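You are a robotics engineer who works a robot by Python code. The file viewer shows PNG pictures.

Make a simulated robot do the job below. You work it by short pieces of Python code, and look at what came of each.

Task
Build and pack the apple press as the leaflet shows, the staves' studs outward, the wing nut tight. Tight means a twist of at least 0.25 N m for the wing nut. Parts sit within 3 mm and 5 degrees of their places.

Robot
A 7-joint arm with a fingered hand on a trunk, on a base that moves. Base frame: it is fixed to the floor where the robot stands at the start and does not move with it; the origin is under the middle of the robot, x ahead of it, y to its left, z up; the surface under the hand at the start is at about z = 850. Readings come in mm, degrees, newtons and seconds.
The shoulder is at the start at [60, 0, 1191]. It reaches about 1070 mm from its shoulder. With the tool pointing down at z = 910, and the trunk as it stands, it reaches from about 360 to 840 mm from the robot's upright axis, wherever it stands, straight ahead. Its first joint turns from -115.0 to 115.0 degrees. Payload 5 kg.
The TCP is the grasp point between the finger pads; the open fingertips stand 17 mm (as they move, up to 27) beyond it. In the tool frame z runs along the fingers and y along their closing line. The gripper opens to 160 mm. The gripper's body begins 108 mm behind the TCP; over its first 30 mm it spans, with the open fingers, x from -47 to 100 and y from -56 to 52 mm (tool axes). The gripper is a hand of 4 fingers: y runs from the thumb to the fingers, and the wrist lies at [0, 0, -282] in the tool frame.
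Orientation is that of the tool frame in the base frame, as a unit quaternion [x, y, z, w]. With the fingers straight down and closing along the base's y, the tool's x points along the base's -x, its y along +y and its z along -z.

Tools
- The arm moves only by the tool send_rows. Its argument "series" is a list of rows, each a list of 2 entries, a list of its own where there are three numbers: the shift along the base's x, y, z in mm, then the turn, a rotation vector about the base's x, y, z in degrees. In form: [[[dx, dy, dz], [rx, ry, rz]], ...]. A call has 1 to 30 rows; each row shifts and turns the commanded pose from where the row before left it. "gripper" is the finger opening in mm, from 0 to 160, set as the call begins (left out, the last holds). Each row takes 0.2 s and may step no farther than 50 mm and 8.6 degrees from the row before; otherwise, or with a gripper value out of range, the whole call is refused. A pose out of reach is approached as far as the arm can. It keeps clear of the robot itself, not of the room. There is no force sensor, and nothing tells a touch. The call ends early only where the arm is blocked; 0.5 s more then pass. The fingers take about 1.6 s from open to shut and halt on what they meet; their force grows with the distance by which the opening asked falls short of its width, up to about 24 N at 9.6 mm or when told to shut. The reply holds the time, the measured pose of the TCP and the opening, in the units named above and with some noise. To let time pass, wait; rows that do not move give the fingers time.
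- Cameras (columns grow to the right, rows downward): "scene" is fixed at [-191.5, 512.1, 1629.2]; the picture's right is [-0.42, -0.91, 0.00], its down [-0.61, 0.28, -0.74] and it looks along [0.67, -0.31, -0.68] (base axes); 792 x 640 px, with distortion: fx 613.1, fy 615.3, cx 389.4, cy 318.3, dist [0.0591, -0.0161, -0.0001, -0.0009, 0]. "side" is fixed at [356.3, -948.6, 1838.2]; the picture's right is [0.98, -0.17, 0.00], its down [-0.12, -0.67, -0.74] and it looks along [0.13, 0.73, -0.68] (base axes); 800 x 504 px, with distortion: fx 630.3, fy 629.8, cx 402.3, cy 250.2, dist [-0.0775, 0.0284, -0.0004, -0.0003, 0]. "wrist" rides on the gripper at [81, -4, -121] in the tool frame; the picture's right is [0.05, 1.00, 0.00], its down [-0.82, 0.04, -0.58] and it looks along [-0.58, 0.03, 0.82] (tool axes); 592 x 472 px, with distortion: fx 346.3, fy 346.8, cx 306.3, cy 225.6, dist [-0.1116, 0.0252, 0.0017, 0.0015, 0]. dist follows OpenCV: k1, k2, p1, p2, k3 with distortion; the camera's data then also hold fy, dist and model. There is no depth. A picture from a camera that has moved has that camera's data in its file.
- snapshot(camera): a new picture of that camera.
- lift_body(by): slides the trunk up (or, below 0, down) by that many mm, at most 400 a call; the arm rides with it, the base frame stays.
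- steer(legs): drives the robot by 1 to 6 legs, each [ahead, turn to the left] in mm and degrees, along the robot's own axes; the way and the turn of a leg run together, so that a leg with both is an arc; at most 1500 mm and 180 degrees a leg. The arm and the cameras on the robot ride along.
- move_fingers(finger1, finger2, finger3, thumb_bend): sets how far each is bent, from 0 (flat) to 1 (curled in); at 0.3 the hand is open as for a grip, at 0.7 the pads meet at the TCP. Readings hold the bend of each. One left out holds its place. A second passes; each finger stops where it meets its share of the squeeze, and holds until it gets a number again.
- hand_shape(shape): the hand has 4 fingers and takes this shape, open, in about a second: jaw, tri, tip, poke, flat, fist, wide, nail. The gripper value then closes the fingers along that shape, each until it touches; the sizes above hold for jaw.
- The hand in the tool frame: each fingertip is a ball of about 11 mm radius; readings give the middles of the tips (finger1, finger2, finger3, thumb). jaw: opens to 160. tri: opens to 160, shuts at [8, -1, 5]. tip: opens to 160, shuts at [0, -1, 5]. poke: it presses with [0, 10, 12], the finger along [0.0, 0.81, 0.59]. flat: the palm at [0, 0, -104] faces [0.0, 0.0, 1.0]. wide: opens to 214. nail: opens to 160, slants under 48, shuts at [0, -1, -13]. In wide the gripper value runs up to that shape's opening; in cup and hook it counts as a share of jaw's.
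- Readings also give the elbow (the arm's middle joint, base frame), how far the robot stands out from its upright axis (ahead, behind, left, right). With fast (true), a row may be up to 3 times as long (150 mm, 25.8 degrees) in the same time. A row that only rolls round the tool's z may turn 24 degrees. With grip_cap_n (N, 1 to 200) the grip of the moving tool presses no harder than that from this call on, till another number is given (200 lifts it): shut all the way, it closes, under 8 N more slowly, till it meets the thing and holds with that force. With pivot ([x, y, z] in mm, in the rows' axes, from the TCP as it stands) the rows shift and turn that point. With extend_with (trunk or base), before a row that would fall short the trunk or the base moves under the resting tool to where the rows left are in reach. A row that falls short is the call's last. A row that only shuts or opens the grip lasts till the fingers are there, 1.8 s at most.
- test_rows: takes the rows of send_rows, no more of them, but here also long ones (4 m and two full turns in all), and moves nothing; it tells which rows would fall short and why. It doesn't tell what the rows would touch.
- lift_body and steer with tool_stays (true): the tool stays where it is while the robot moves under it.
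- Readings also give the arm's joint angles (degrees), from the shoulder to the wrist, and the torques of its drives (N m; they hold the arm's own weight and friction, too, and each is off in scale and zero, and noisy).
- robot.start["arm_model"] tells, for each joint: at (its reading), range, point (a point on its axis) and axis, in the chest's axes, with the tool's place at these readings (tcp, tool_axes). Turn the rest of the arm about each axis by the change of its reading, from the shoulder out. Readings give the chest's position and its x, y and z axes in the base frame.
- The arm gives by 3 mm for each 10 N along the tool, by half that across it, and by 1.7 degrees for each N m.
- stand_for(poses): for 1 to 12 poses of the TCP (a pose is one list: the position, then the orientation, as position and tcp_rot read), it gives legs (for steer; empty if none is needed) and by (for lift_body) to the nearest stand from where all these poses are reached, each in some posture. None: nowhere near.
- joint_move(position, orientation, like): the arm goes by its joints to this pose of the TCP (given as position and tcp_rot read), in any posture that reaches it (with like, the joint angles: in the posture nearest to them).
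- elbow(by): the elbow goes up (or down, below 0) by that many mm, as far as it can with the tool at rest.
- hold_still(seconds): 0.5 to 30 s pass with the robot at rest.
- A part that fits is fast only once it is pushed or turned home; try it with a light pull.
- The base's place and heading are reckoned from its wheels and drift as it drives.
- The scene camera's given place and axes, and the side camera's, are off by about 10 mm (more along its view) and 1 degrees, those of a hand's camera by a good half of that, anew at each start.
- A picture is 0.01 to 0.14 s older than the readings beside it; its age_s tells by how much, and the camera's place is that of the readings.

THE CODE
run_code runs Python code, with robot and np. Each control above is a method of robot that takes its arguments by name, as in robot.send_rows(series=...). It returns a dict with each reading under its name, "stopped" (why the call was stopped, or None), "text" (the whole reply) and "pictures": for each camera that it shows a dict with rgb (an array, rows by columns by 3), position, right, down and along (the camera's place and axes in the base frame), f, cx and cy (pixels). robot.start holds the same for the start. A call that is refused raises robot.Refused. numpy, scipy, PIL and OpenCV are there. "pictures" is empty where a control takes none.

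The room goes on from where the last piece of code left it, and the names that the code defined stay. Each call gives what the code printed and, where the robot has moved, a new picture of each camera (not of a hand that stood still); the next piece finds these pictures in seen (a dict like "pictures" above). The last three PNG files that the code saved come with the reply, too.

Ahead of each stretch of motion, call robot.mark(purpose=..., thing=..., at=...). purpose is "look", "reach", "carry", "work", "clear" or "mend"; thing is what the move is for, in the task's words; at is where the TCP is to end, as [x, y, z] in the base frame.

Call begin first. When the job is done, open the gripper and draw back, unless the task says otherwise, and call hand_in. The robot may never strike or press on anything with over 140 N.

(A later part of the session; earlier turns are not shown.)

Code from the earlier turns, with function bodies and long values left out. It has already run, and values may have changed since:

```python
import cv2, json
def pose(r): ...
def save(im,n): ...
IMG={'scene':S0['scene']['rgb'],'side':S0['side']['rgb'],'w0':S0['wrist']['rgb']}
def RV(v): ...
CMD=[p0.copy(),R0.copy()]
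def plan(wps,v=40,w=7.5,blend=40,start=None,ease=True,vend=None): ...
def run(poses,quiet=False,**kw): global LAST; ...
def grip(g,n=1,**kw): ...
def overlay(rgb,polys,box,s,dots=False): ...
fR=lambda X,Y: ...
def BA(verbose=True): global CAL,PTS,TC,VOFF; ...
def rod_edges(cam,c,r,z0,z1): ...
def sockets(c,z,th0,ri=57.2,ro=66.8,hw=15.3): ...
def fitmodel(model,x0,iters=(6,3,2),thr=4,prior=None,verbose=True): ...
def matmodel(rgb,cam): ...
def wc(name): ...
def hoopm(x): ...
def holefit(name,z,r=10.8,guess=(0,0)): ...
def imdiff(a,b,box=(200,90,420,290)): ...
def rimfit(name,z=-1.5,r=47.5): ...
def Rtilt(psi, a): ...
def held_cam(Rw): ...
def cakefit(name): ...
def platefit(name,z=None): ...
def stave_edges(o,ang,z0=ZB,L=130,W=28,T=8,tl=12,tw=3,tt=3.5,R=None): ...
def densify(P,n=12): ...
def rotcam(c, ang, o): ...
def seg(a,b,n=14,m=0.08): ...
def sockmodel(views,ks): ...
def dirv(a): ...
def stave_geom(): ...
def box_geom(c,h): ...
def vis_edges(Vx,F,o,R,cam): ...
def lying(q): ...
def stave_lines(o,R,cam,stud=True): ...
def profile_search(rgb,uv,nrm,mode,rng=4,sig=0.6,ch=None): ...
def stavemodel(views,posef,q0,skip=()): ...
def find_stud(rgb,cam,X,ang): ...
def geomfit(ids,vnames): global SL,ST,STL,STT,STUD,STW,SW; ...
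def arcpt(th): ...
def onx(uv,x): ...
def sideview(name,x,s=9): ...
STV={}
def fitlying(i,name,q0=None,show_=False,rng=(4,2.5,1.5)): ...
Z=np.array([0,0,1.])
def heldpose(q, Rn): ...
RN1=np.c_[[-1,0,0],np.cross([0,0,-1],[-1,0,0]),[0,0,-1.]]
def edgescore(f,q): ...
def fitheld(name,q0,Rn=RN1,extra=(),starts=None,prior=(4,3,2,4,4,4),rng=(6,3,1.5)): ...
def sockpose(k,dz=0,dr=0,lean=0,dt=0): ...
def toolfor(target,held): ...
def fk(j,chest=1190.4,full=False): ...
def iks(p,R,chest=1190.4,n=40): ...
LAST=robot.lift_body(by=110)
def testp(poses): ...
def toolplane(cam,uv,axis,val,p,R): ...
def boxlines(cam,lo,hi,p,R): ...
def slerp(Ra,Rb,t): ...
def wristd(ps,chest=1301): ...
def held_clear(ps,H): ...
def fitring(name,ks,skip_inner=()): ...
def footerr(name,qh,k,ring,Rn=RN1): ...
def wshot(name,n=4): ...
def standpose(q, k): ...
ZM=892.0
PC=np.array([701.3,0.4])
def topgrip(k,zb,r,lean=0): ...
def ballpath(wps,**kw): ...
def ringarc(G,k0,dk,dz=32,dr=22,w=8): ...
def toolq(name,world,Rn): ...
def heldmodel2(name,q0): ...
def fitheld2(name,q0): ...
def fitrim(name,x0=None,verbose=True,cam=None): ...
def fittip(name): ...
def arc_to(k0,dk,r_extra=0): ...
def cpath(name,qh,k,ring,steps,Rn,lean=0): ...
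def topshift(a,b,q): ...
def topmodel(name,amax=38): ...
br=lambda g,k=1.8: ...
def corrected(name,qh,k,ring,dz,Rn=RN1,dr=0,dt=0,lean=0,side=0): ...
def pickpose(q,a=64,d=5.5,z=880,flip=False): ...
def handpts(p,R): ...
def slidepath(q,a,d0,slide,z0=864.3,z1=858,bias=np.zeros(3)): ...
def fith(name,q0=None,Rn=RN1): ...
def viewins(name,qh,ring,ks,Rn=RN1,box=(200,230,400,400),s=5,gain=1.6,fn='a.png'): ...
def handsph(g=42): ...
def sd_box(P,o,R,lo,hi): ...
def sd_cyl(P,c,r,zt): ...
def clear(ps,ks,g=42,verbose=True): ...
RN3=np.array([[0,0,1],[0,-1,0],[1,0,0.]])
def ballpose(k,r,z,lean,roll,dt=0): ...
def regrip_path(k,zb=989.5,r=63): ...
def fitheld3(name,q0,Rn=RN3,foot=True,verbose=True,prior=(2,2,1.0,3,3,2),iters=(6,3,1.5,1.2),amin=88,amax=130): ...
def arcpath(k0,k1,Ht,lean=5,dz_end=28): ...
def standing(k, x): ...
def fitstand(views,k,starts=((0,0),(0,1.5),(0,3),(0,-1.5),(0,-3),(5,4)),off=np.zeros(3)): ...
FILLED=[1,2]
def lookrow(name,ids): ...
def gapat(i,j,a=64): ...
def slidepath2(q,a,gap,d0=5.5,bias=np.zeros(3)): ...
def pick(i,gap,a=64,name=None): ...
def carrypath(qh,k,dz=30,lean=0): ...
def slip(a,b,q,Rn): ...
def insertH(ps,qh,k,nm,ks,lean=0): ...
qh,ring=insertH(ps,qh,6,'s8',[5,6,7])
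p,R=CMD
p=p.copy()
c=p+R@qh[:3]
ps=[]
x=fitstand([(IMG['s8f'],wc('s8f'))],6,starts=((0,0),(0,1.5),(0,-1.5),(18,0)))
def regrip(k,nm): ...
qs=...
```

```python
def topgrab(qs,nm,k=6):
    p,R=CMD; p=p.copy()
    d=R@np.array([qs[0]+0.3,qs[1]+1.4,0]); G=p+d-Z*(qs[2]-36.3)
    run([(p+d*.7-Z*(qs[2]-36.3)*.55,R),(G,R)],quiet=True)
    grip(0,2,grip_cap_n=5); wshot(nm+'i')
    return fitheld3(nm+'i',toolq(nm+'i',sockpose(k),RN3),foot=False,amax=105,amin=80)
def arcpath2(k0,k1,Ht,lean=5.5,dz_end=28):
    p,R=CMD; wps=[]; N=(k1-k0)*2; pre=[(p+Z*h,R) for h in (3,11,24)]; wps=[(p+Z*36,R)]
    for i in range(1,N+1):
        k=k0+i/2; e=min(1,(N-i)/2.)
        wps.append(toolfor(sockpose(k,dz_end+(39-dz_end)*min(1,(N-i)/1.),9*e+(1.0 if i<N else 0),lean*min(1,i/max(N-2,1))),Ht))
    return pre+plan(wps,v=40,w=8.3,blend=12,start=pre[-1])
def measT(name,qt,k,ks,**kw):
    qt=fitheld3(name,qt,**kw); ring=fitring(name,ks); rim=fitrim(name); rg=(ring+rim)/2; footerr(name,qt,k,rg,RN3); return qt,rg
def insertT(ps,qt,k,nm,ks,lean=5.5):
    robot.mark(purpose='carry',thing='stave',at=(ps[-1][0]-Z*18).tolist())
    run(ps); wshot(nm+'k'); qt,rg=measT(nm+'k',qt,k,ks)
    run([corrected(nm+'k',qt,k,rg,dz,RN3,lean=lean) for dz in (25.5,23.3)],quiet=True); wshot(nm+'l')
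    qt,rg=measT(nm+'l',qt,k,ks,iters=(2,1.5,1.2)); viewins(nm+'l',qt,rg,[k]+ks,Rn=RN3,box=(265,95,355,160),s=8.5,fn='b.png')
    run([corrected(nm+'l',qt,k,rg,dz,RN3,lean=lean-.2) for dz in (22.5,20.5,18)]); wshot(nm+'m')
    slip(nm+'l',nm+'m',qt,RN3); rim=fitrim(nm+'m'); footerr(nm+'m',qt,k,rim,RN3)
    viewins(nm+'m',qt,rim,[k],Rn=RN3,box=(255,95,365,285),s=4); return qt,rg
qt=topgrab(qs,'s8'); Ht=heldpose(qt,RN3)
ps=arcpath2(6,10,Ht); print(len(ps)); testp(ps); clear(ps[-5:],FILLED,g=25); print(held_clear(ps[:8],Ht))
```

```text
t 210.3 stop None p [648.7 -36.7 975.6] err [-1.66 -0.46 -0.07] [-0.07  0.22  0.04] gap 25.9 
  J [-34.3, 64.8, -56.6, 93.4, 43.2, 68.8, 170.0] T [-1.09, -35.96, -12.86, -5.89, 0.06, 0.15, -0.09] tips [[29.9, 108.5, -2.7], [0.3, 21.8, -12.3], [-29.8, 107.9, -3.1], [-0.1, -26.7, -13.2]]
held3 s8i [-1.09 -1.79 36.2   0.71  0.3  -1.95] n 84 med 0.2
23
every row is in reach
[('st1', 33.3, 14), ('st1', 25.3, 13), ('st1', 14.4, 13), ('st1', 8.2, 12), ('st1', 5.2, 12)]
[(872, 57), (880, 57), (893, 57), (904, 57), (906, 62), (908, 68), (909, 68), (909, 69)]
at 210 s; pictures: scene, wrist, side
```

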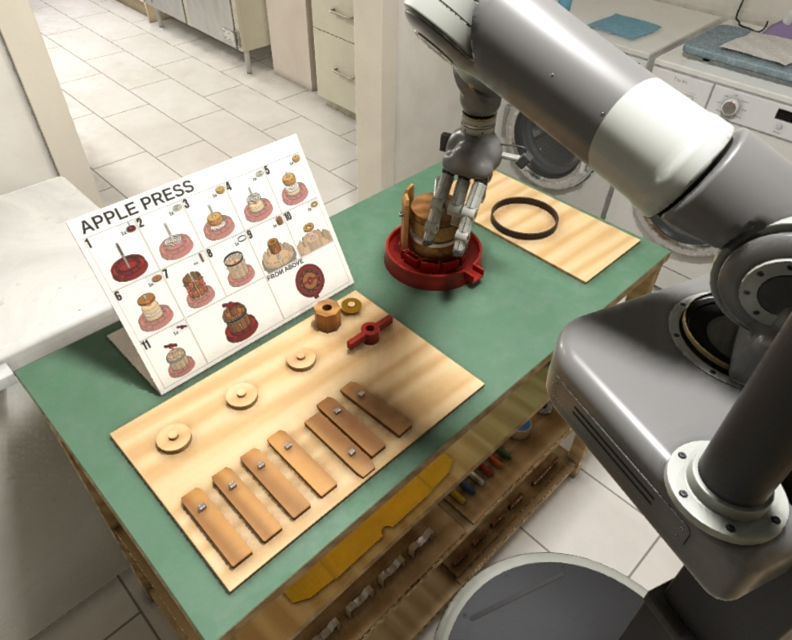

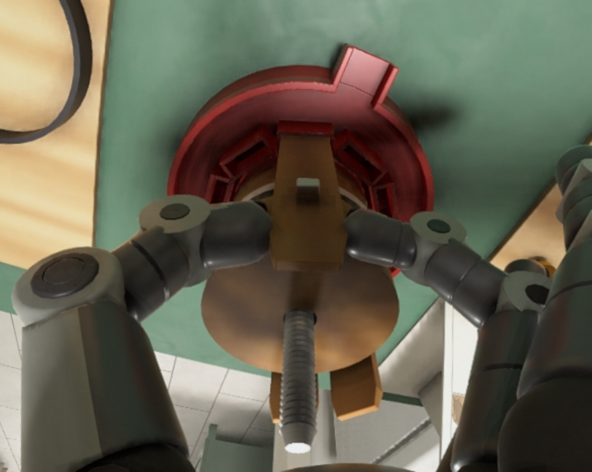

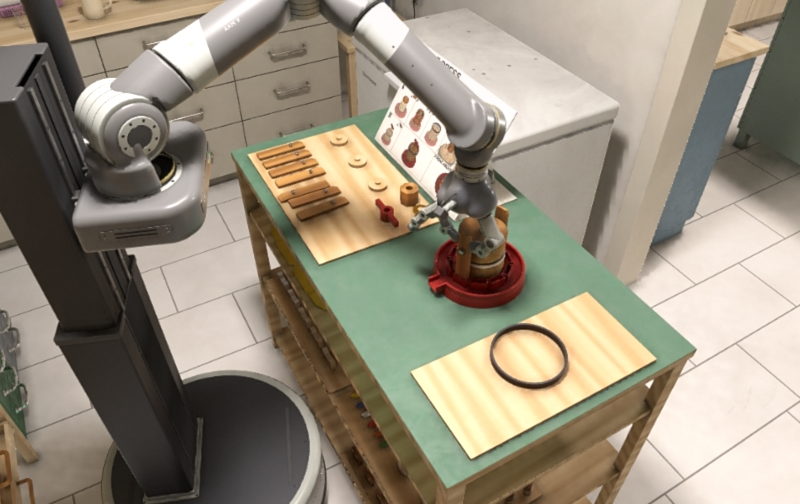

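```python
qt[5]*=0.5; Ht=heldpose(qt,RN3); ps=arcpath2(6,10,Ht)
qt,rg=insertT(ps,qt,0,'s8',[9])
```

```text
t 215.3 stop None p [ 772.8    0.7 1005.7] err [-2.61 -0.45  1.59] [-0.08 -0.06 -0.11] gap 25.8 
  J [-12.4, 69.1, -29.6, 49.5, 2.8, 86.3, 53.4] T [-0.99, -47.58, -5.73, -11.47, -0.15, 0.2, -0.07] tips [[29.5, 101.2, 0.9], [0.3, 21.8, -12.3], [-29.7, 101.2, 2.1], [-0.1, -26.7, -13.2]]
held3 s8k [-0.86 -1.87 35.86  0.46  0.45 -0.1 ] n 104 med 0.21
fit [699.98   0.68 891.73] n 31 med 0.08
rim [700.51   0.65 892.79] n 58 med 0.09
foot: radial -0.56 tangent -0.73 above mouth 7.51 | lean out 5.24 side -0.37 yaw -0.94
held3 s8l [-0.68 -1.92 35.74  0.55  0.58 -0.4 ] n 106 med 0.18
fit [701.08   0.12 891.2 ] n 31 med 0.1
rim [701.72   0.13 891.77] n 53 med 0.09
foot: radial 0.29 tangent 1.02 above mouth 1.82 | lean out 5.36 side 0.32 yaw 0.51
t 216.9 stop None p [773.5   0.8 995.2] err [-2.56 -0.03  2.56] [0.1  0.32 0.02] gap 25.8 
  J [-11.8, 70.8, -29.3, 47.6, 2.5, 87.1, 52.8] T [0.1, -47.24, -6.04, -11.49, -0.16, 0.18, -0.1] tips [[29.5, 101.2, 0.9], [0.3, 21.8, -12.3], [-29.7, 101.2, 2.1], [-0.1, -26.7, -13.2]]
slip px: edges [-0.1  0. ] stud [0.25 0.25]
rim [700.55   0.73 892.63] n 51 med 0.1
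foot: radial -0.58 tangent -0.45 above mouth -3.18 | lean out 5.72 side -0.09 yaw -0.08
at 217 s; pictures: scene, wrist, side, b.png, a.png
```

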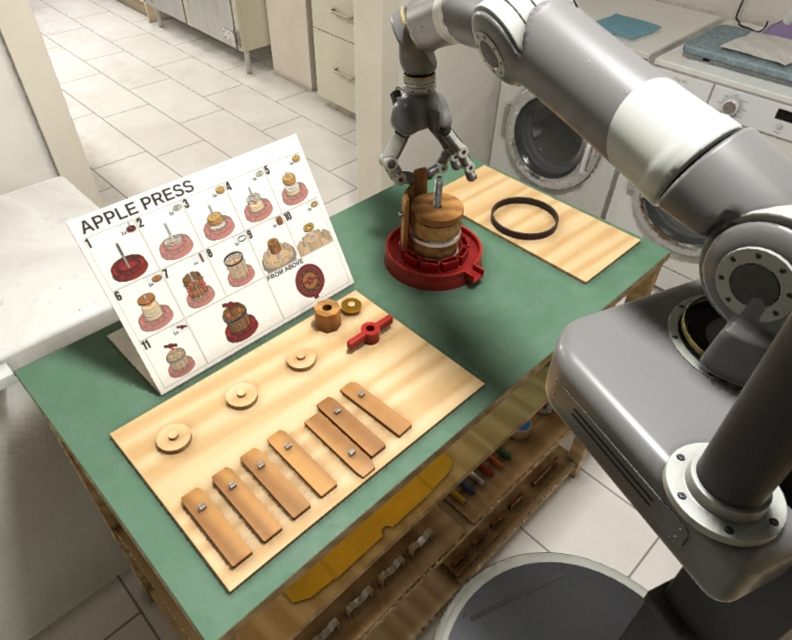

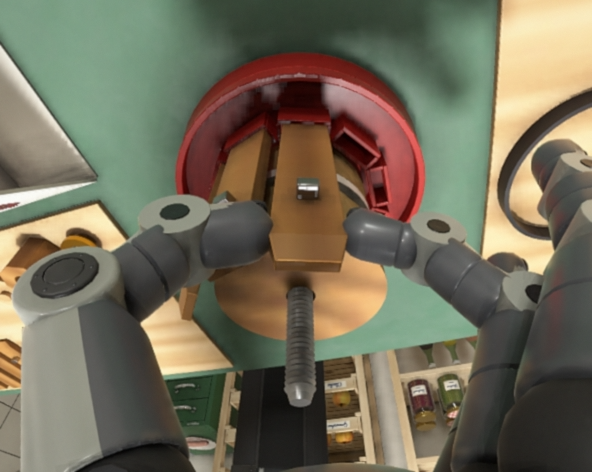

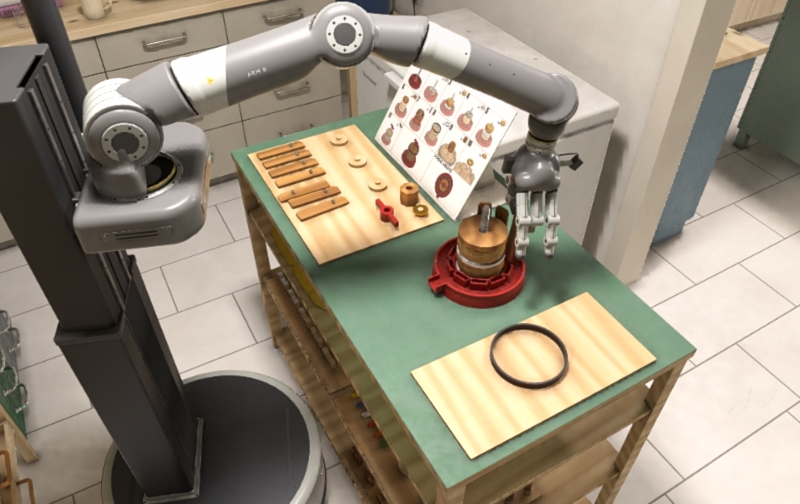

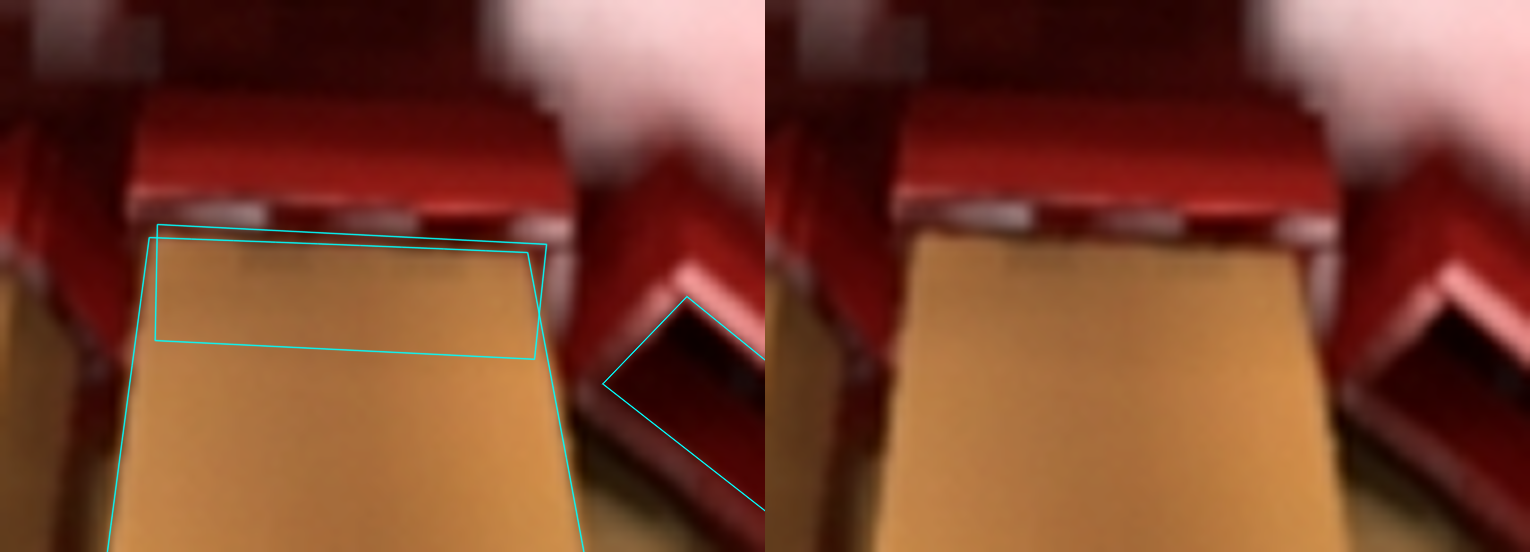

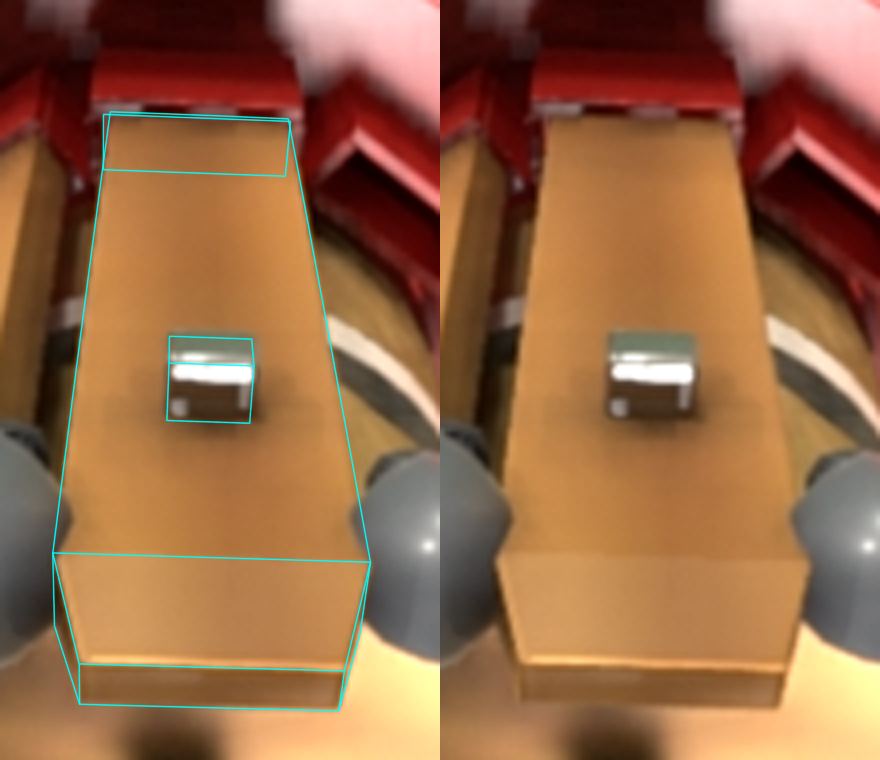

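```python
def releaseT(qt,k,nm,h=8.5):
    p,R=CMD; p=p.copy(); ax=R[:,2]
    run([(p+ax*d,R) for d in (h/2,h)]); wshot(nm+'m2'); s=slip(nm+'m',nm+'m2',qt,RN3); rim=fitrim(nm+'m2'); f,_=footerr(nm+'m2',qt,k,rim,RN3)
    if s>2.5 or f[2]-rim[2]>-8: print('NOT RELEASED'); return False
    robot.mark(purpose='clear',thing='stave',at=CMD[0].tolist())
    grip(42,2); wshot(nm+'n'); rim=fitrim(nm+'n'); off=rim-[*PC,ZM]; L=[]
    for j in (k,(k+1)%10):
        x=fitstand([(IMG[nm+'n'],wc(nm+'n'))],j,off=off); o,R=standing(j,x); L+=stave_lines(o+off,R,wc(nm+'n'))
    save(overlay(br(nm+'n',1.4),L,(180,95,400,320),4),'a.png'); return True
print(releaseT(qt,0,'s8'))
```

```text
t 217.8 stop None p [773.2   0.1 985.6] err [-1.97 -0.6   1.41] [0.11 0.2  0.13] gap 25.8 
  J [-11.8, 71.3, -29.1, 48.0, 3.0, 86.0, 53.1] T [-0.67, -47.11, -4.96, -10.84, -0.06, -0.08, -0.04] tips [[29.5, 101.2, 0.9], [0.3, 21.8, -12.3], [-29.7, 101.2, 2.1], [-0.1, -26.7, -13.2]]
slip px: edges [0.1 0. ] stud [-0.25  0.  ]
rim [701.23  -0.17 891.6 ] n 47 med 0.07
foot: radial -1.64 tangent -0.80 above mouth -11.77 | lean out 5.63 side -0.11 yaw 0.01
t 219.5 stop None p [773.1   0.2 985.5] err [-2.07 -0.5   1.31] [0.11 0.2  0.02] gap 40.6 
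  J [-11.8, 71.3, -29.1, 48.0, 3.0, 86.0, 53.2] T [-0.93, -47.27, -5.82, -11.39, -0.1, 0.16, -0.09] tips [[30.5, 121.1, -11.2], [0.8, 31.1, -12.2], [-29.5, 124.3, -14.3], [0.2, -33.9, -14.4]]
rim [701.2   -0.06 891.79] n 53 med 0.07
socket 0 dz,lean,dr,dt,side [-0.14 -1.92 -1.49 -0.33  0.07] score 948
socket 1 dz,lean,dr,dt,side [-0.29  0.25 -0.62 -0.13  0.23] score 920
True
at 219 s; pictures: scene, wrist, side, a.png
```

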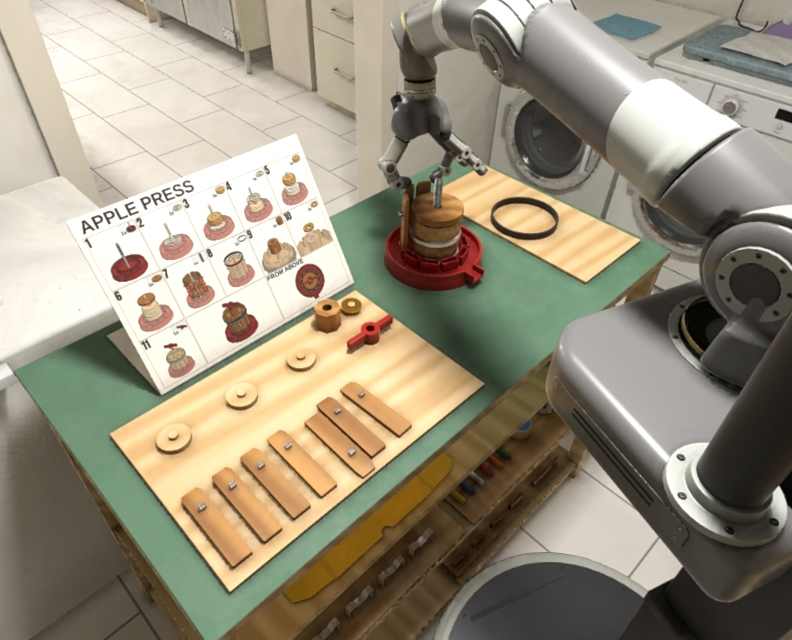

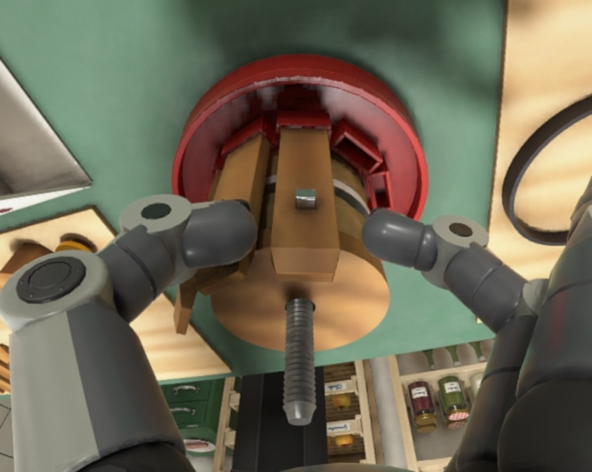

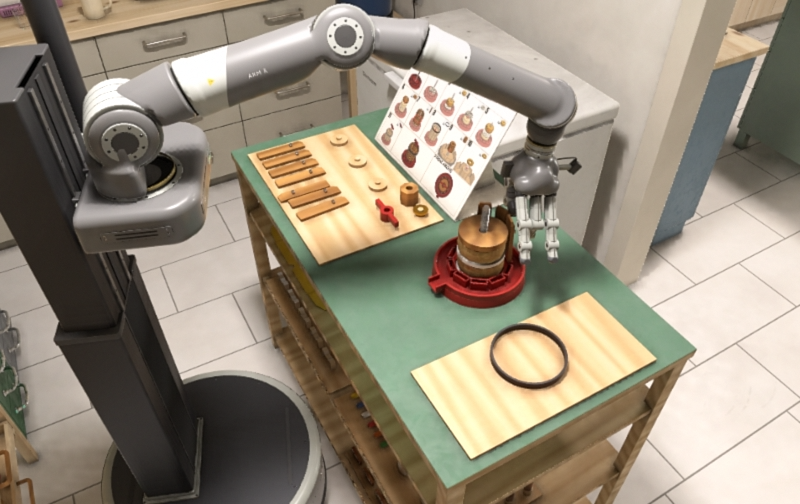

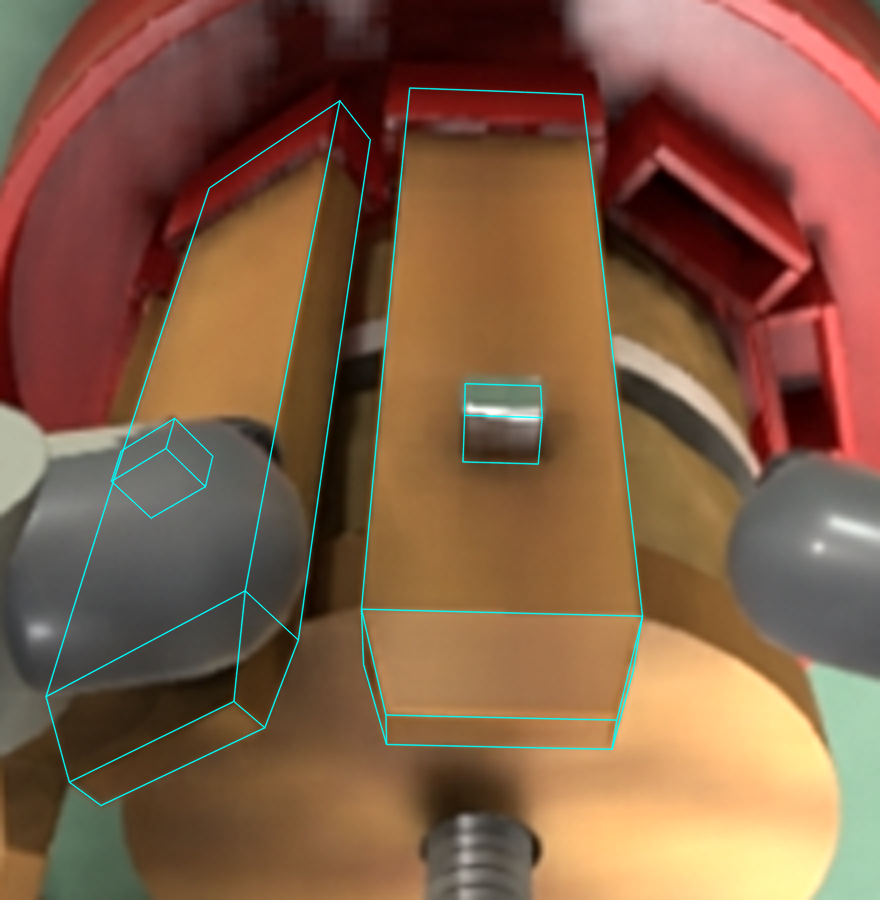

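```python
wshot('s8o'); rim=fitrim('s8o'); off=rim-[*PC,ZM]
for j in (0,1): x=fitstand([(IMG['s8o'],wc('s8o'))],j,off=off)
FILLED=[0,1,2]
def topath(H,mid=((735,55,1066),(600,135,1056))):
    p0,R0=CMD
    wps=[(p0-R0[:,2]*48,R0),(np.array(mid[0],float),slerp(R0,H[1],.25)),(np.array(mid[1],float),slerp(R0,H[1],.6)),(H[0]+[25,-10,55],H[1]),H]
    ps=plan(wps,v=46,w=8.2,blend=25); print(len(ps)); testp(ps); clear(ps,FILLED); return ps
H=pickpose(STV[7],z=885); ps=topath(H)
```

```text
rim [701.18  -0.06 891.8 ] n 53 med 0.09
socket 0 dz,lean,dr,dt,side [-0.15 -1.89 -1.5  -0.31  0.08] score 939
socket 1 dz,lean,dr,dt,side [-0.66  0.06 -0.59 -0.02  0.13] score 925
15
every row is in reach
[('st1', 5.3, 12), ('st1', 31.3, 12), ('spindle', 40.2, 0), ('spindle', 27.2, 36), ('spindle', 10.3, 56), ('spindle', 10.5, 56), ('spindle', 37.5, 44), ('stack', 63.9, 56), ('stack', 77.5, 44), ('stack', 106.4, 44), ('table', 103.6, 56), ('table', 83.4, 56), ('table', 55.7, 56), ('table', 28.7, 36), ('table', 15.0, 36)]
at 219 s; pictures: scene, wrist, side
```

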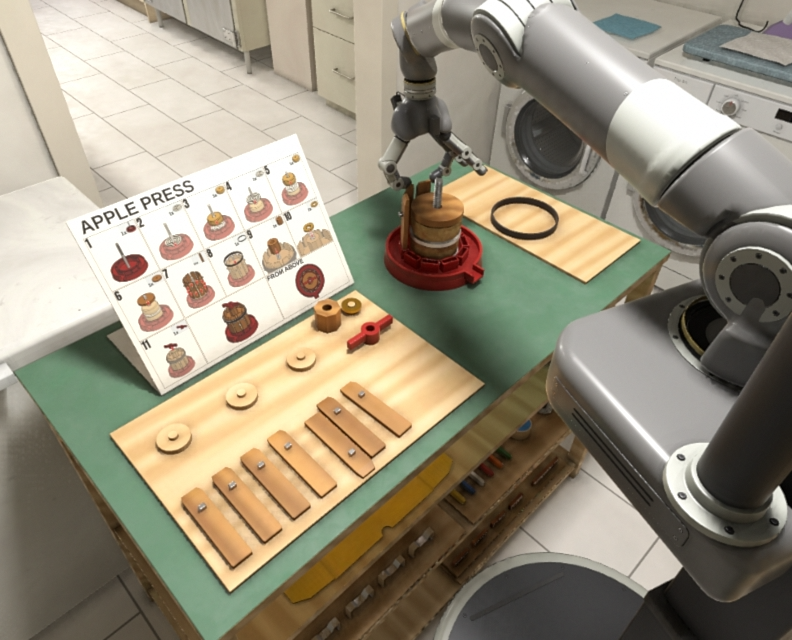

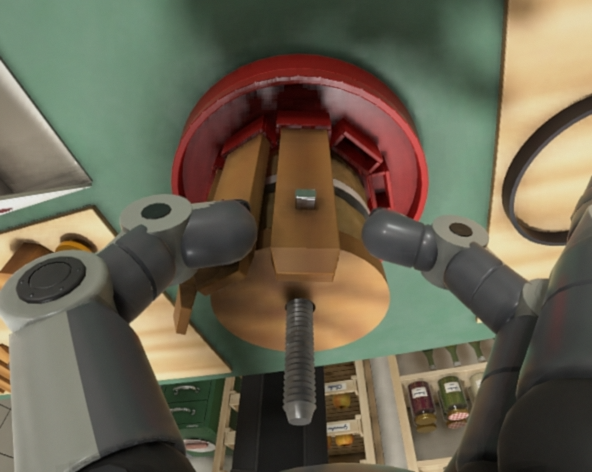

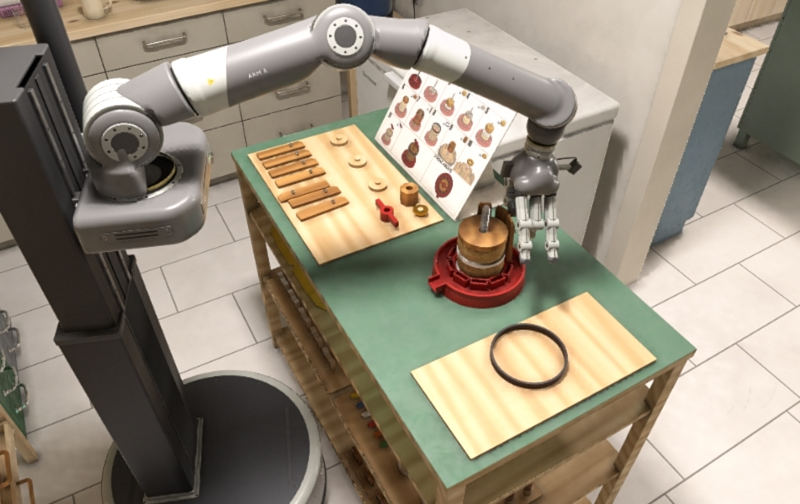

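```python
robot.mark(purpose='reach',thing='stave',at=H[0].tolist())
STV[7]=fitlying(7,'s8b'); H=pickpose(STV[7],z=885); ps=topath(H)
run(ps); wshot('s7h'); lookrow('s7h',[7,6]); print('gap',gapat(7,6))
```

```text
stave 7 [440.18 300.29  22.45   0.  ] stud 0.85 score 956
15
every row is in reach
[('st1', 5.3, 12), ('st1', 31.2, 12), ('spindle', 40.6, 0), ('spindle', 27.7, 36), ('spindle', 12.2, 56), ('spindle', 9.3, 56), ('spindle', 34.0, 44), ('stack', 62.1, 56), ('stack', 73.9, 44), ('stack', 101.6, 44), ('table', 103.6, 56), ('table', 83.3, 56), ('table', 55.5, 56), ('table', 28.6, 36), ('table', 15.0, 36)]
t 223.0 stop None p [382.2 271.  883.2] err [-0.93  0.23 -1.8 ] [ 0.11  0.02 -0.19] gap 40.8 
  J [-51.0, 46.3, -11.9, 123.1, 34.3, 16.4, 68.7] T [0.06, -30.72, -3.01, -3.67, 0.04, -0.09, -0.09] tips [[30.5, 121.1, -11.2], [0.8, 31.1, -12.2], [-29.7, 124.2, -14.4], [0.2, -33.9, -14.4]]
stave 7 [440.61 299.58  22.12   0.  ] stud 0.83 score 572
stave 6 [425.16 345.86  18.85   0.  ] stud 0.82 score 567
gap 22.448761587927265
at 223 s; pictures: scene, wrist, side, a.png
```

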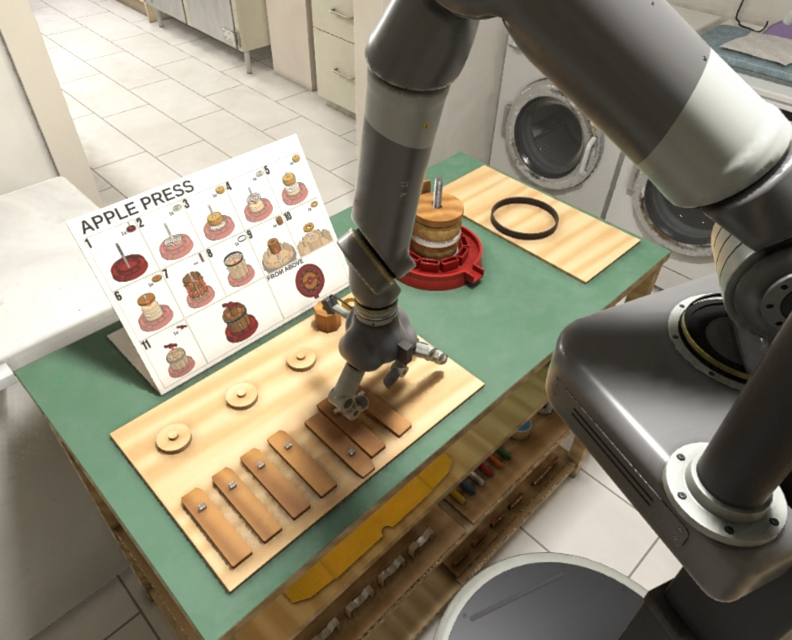

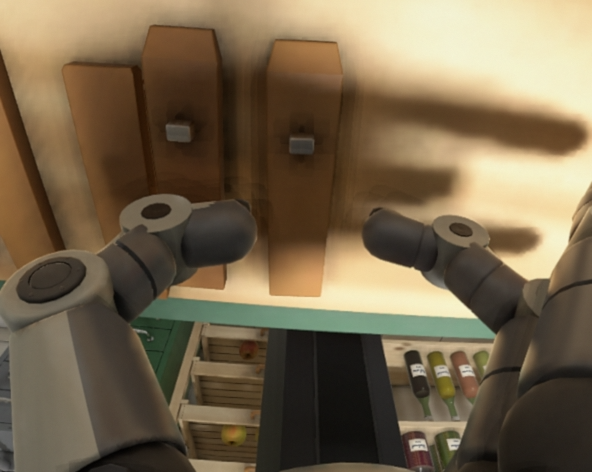

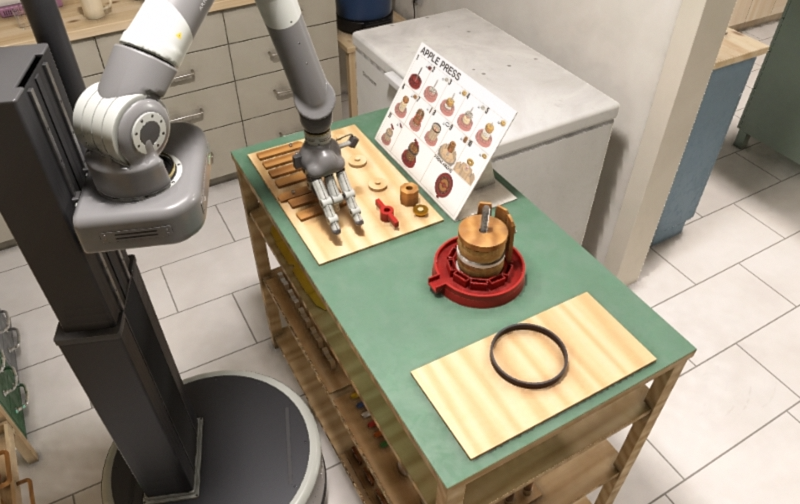

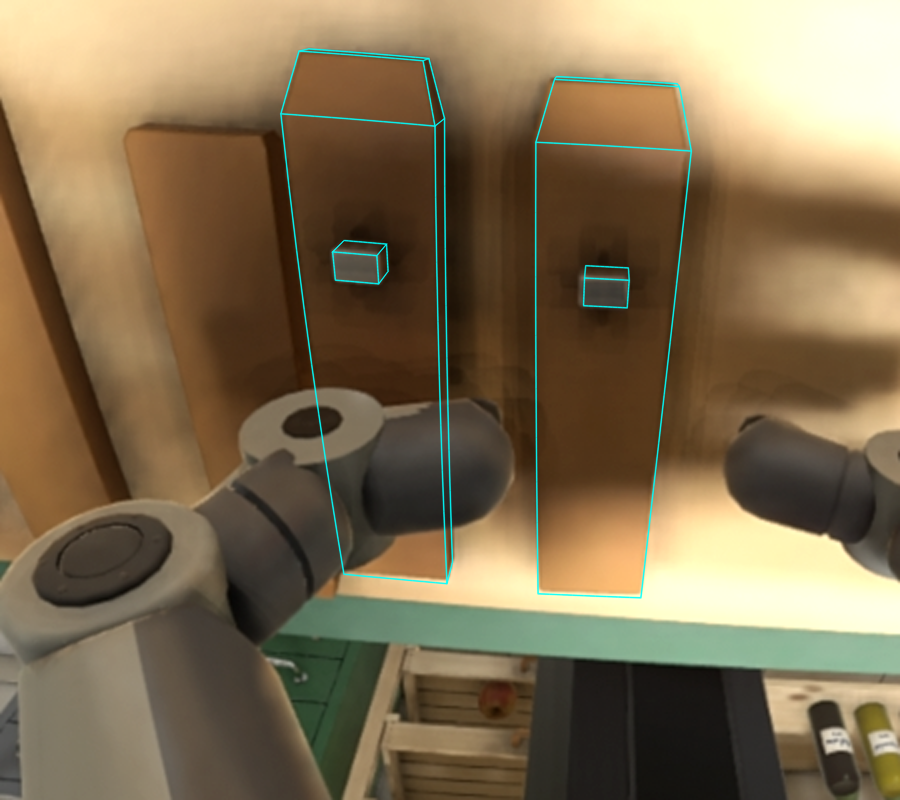

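```python
def slidepath2(q,a,gap,d0=5.5,bias=np.zeros(3)):
    P=lambda d,z:(pickpose(q,a,d,z)[0]+bias,pickpose(q,a,d,z)[1])
    e0=d0+15+gap; zf=lambda e:min(864.3,858.2+0.6*max(0,61-e)); slide=max(0,61-e0)
    ps=[P(d0,zf(e0)+11),P(d0,zf(e0)+3),P(d0,zf(e0))]
    n=int(np.ceil(slide/6))
    for i in range(1,n+1): ps.append(P(d0+slide*i/n,zf(e0+slide*i/n)))
    return ps
def fith(name,q0=None,Rn=RN1):
    if q0 is None:
        T=np.array(LAST['fingertips']); q0=[0,(T[1,1]+T[3,1])/2+1,0,0,0,0]
    q0=np.array(q0,float); q0[3]=0.5; pr=(4,3,2,.25,4,4)
    st=[np.zeros(6),[0,1.5,0,0,0,0],[0,-1.5,0,0,0,0],[2,0,0,0,0,0],[-2,0,0,0,0,0],[0,0,0,0,2,0],[0,0,0,0,-2,0],[0,0,0,0,0,2],[0,0,0,0,0,-2]]
    q=fitheld(name,q0,Rn,starts=st,prior=pr); return fitheld(name,q,Rn,starts=[np.zeros(6)],rng=(2,1.5),prior=pr)
print('check on old picture'); fith('s8d',qh)
qh=pick(7,gapat(7,6),name='s7b'); ps=carrypath(qh,6,dz=28)
```

```text
check on old picture
held s8d [ 0.21 -3.01  2.34  0.46  0.07 -0.02] score 749
held s8d [ 0.21 -3.    2.36  0.42  0.04 -0.02] score 756
t 224.8 stop None p [389.8 254.2 860.4] err [-0.95  0.68  2.2 ] [0.2  0.16 0.25] gap 41.0 
  J [-45.2, 49.5, -8.4, 122.4, 35.7, 12.3, 66.0] T [-0.58, -31.05, -1.7, -2.85, 0.0, -0.13, -0.06] tips [[30.5, 121.1, -11.2], [0.8, 31.1, -12.2], [-29.7, 124.2, -14.4], [0.2, -33.9, -14.4]]
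t 226.5 stop None p [389.7 252.5 860.8] err [-1.05 -1.02  2.6 ] [-0.16 -0.38  0.02] gap 22.5 
  J [-46.5, 49.4, -9.3, 122.5, 35.7, 12.4, 66.8] T [-0.55, -28.85, -0.94, -2.48, 0.2, 0.34, -0.06] tips [[29.8, 114.6, -6.1], [0.7, 19.8, -12.1], [-30.0, 113.8, -6.0], [-0.2, -26.6, -14.1]]
t 228.0 stop None p [388.5 253.2 912.8] err [-2.25 -0.32  1.6 ] [0.11 0.02 0.14] gap 20.4 
  J [-50.9, 42.1, -14.5, 125.3, 32.0, 19.0, 67.4] T [-0.96, -30.07, -2.87, -5.21, -0.07, -0.08, -0.07] tips [[29.7, 102.0, 1.6], [0.4, 20.3, -10.9], [-30.2, 100.8, 3.1], [-0.1, -25.0, -14.3]]
held s7b [-0.58 -2.04  1.62  2.23 -0.11  0.11] score 735
held s7b [-0.59 -2.04  1.64  2.26 -0.13  0.11] score 726
17
every row is in reach
355
[(906, 349), (910, 317), (916, 278), (921, 239), (926, 200), (931, 164), (929, 138), (923, 121), (917, 106), (912, 95), (908, 89), (905, 85), (904, 82), (904, 80), (905, 80), (903, 73), (898, 60)]
at 228 s; pictures: scene, wrist, side, a.png
```

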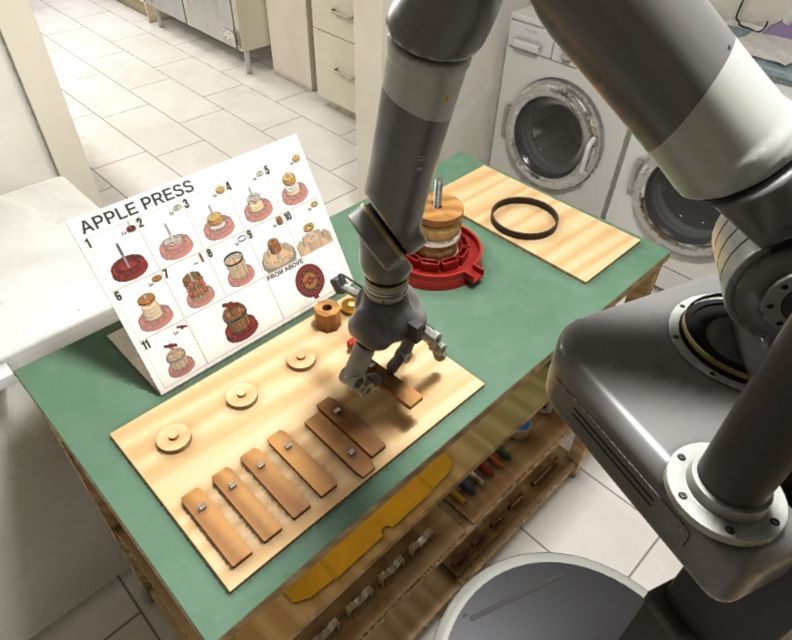

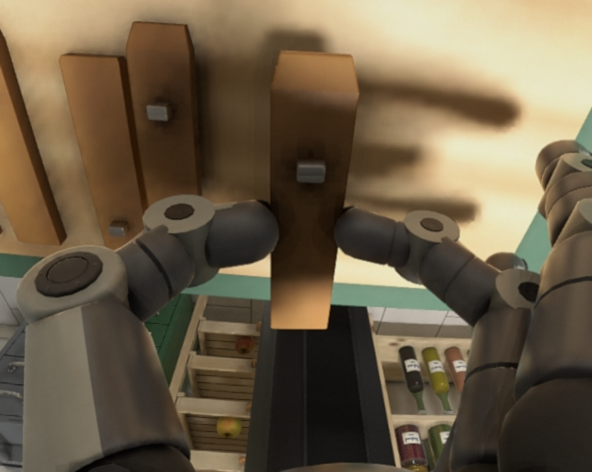

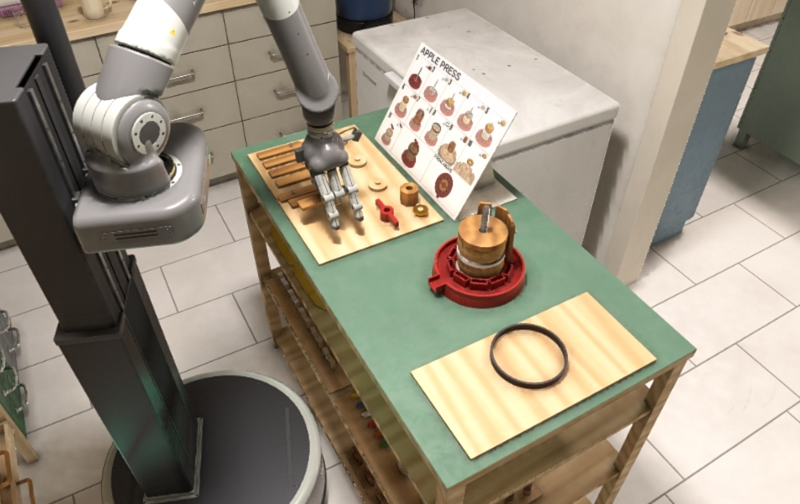

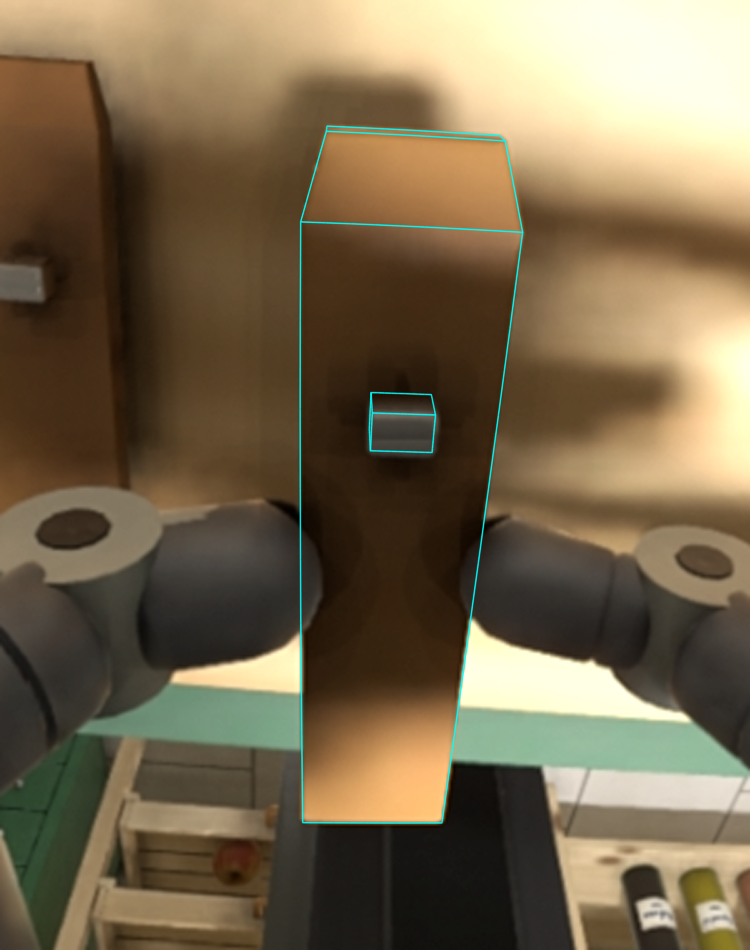

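```python
qh[3]=1.0; ps=carrypath(qh,6,dz=28)
qh,ring=insertH(ps,qh,6,'s7',[5,6,7])
```

```text
17
every row is in reach
356
[(907, 349), (911, 317), (916, 278), (921, 239), (927, 200), (932, 164), (929, 138), (923, 121), (917, 106), (912, 95), (908, 89), (905, 86), (904, 82), (904, 80), (905, 80), (903, 73), (898, 60)]
t 232.2 stop None p [650.7 -41.4 969.5] err [-0.09 -0.32  0.41] [0.11 0.12 0.04] gap 20.2 
  J [69.7, 89.3, 38.8, 105.6, -83.1, -57.7, 99.5] T [-0.53, -31.55, 11.26, 2.89, -0.18, -2.38, -0.04] tips [[29.1, 99.1, 0.7], [-0.1, 19.6, -12.3], [-30.2, 100.8, 3.1], [-0.1, -25.0, -14.3]]
held s7c [-0.66 -1.93  1.92  0.63  0.07  0.01] score 773
held s7c [-0.66 -1.93  1.93  0.73  0.07  0.02] score 772
fit [702.45   0.41 891.72] n 73 med 0.19
foot: radial 1.61 tangent 0.00 above mouth 7.37 | lean out 0.16 side -0.03 yaw -0.22
held s7d [-0.68 -1.93  2.02  0.53  0.1   0.02] score 763
held s7d [-0.65 -1.94  1.98  0.68  0.19  0.02] score 763
fit [701.83   0.29 892.41] n 72 med 0.19
foot: radial -0.31 tangent 0.46 above mouth 1.22 | lean out 0.33 side -0.03 yaw -0.37
t 233.9 stop None p [651.3 -40.9 959.7] err [-0.7  -1.41  0.38] [ 0.06 -0.02 -0.2 ] gap 20.2 
  J [68.9, 89.9, 38.2, 104.2, -83.7, -57.9, 100.0] T [-0.6, -29.54, 9.91, 1.76, -0.07, -1.79, -0.17] tips [[29.1, 99.1, 0.7], [-0.1, 20.5, -10.7], [-30.2, 100.8, 3.1], [0.2, -25.3, -12.7]]
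slip px: edges [ 1.5  -1.45] stud [ 0.   -8.25]
fit [701.51   0.79 891.97] n 59 med 0.19
foot: radial 0.76 tangent 0.61 above mouth -2.34 | lean out -0.18 side 0.20 yaw 0.14
at 234 s; pictures: scene, wrist, side, a.png
```

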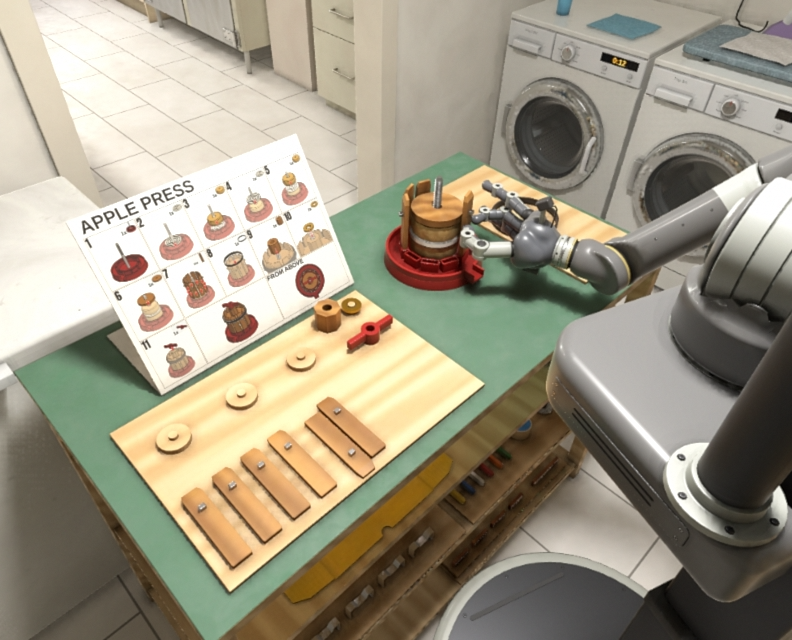

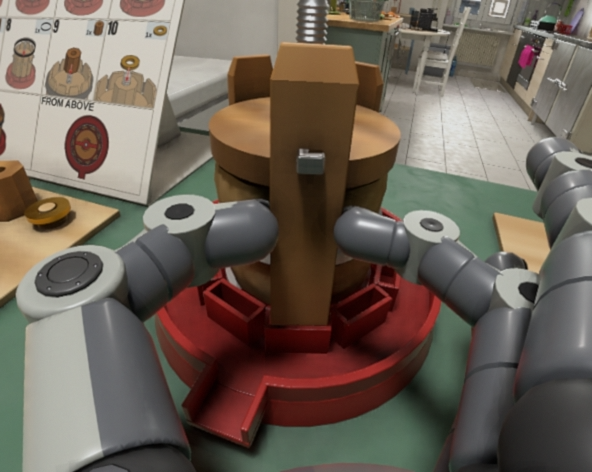

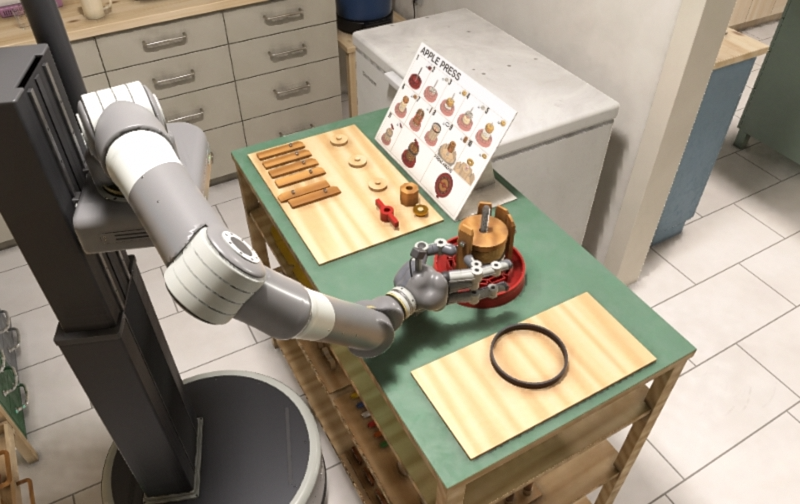

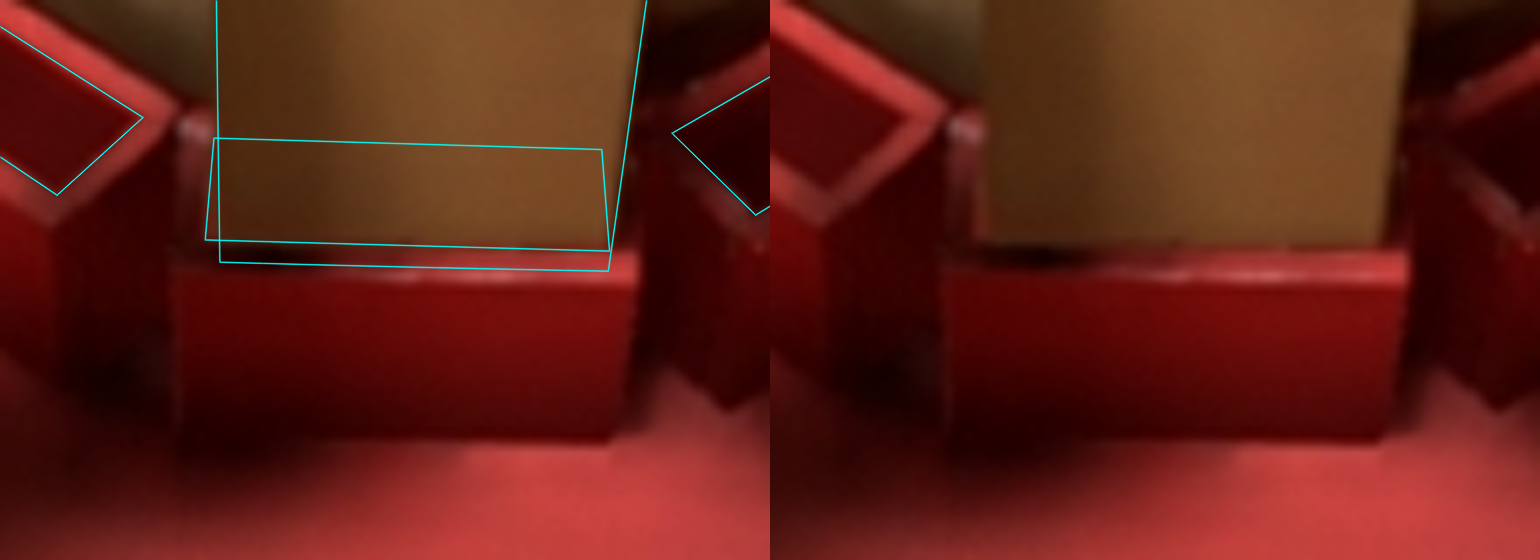

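```python
q=qh.copy(); q[0]+=3.5; qh=fith('s7e',q); ring=fitring('s7e',[5,7]); footerr('s7e',qh,6,ring)
robot.mark(purpose='mend',thing='stave',at=(CMD[0]-Z*18).tolist())
run([corrected('s7e',qh,6,ring,dz,dt=dt) for dz,dt in ((23.2,0.6),(23.2,-0.1))]); wshot('s7e2')
qh=fith('s7e2',qh); ring=fitring('s7e2',[5,6,7],skip_inner=(6,)); footerr('s7e2',qh,6,ring)
viewins('s7e2',qh,ring,[5,6,7],box=(240,290,350,370),s=7)
```

```text
held s7e [ 1.95 -2.12  2.6   0.42 -0.69  0.15] score 768
held s7e [ 1.95 -2.12  2.64  0.35 -0.72  0.15] score 764
fit [701.51   0.79 891.97] n 59 med 0.19
foot: radial 1.21 tangent 0.25 above mouth 0.27 | lean out -1.09 side 0.07 yaw -0.19
t 234.4 stop None p [651.6 -40.2 959.7] err [-0.17 -0.87 -0.81] [-0.05 -0.01 -0.23] gap 20.0 
  J [69.1, 90.7, 38.3, 103.7, -84.2, -58.9, 100.6] T [-0.38, -30.24, 11.27, 2.32, -0.05, -2.44, -0.11] tips [[29.1, 99.1, 0.7], [-1.0, 19.9, -11.6], [-30.2, 100.8, 3.1], [0.2, -25.3, -12.7]]
held s7e2 [ 2.15 -2.17  1.97  0.43 -1.18  0.1 ] score 717
held s7e2 [ 2.16 -2.17  1.97  0.29 -1.17  0.1 ] score 703
fit [701.61   1.19 891.46] n 72 med 0.19
foot: radial 1.48 tangent 0.15 above mouth 1.13 | lean out -0.48 side 0.06 yaw -0.14
at 234 s; pictures: scene, wrist, side, a.png
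```

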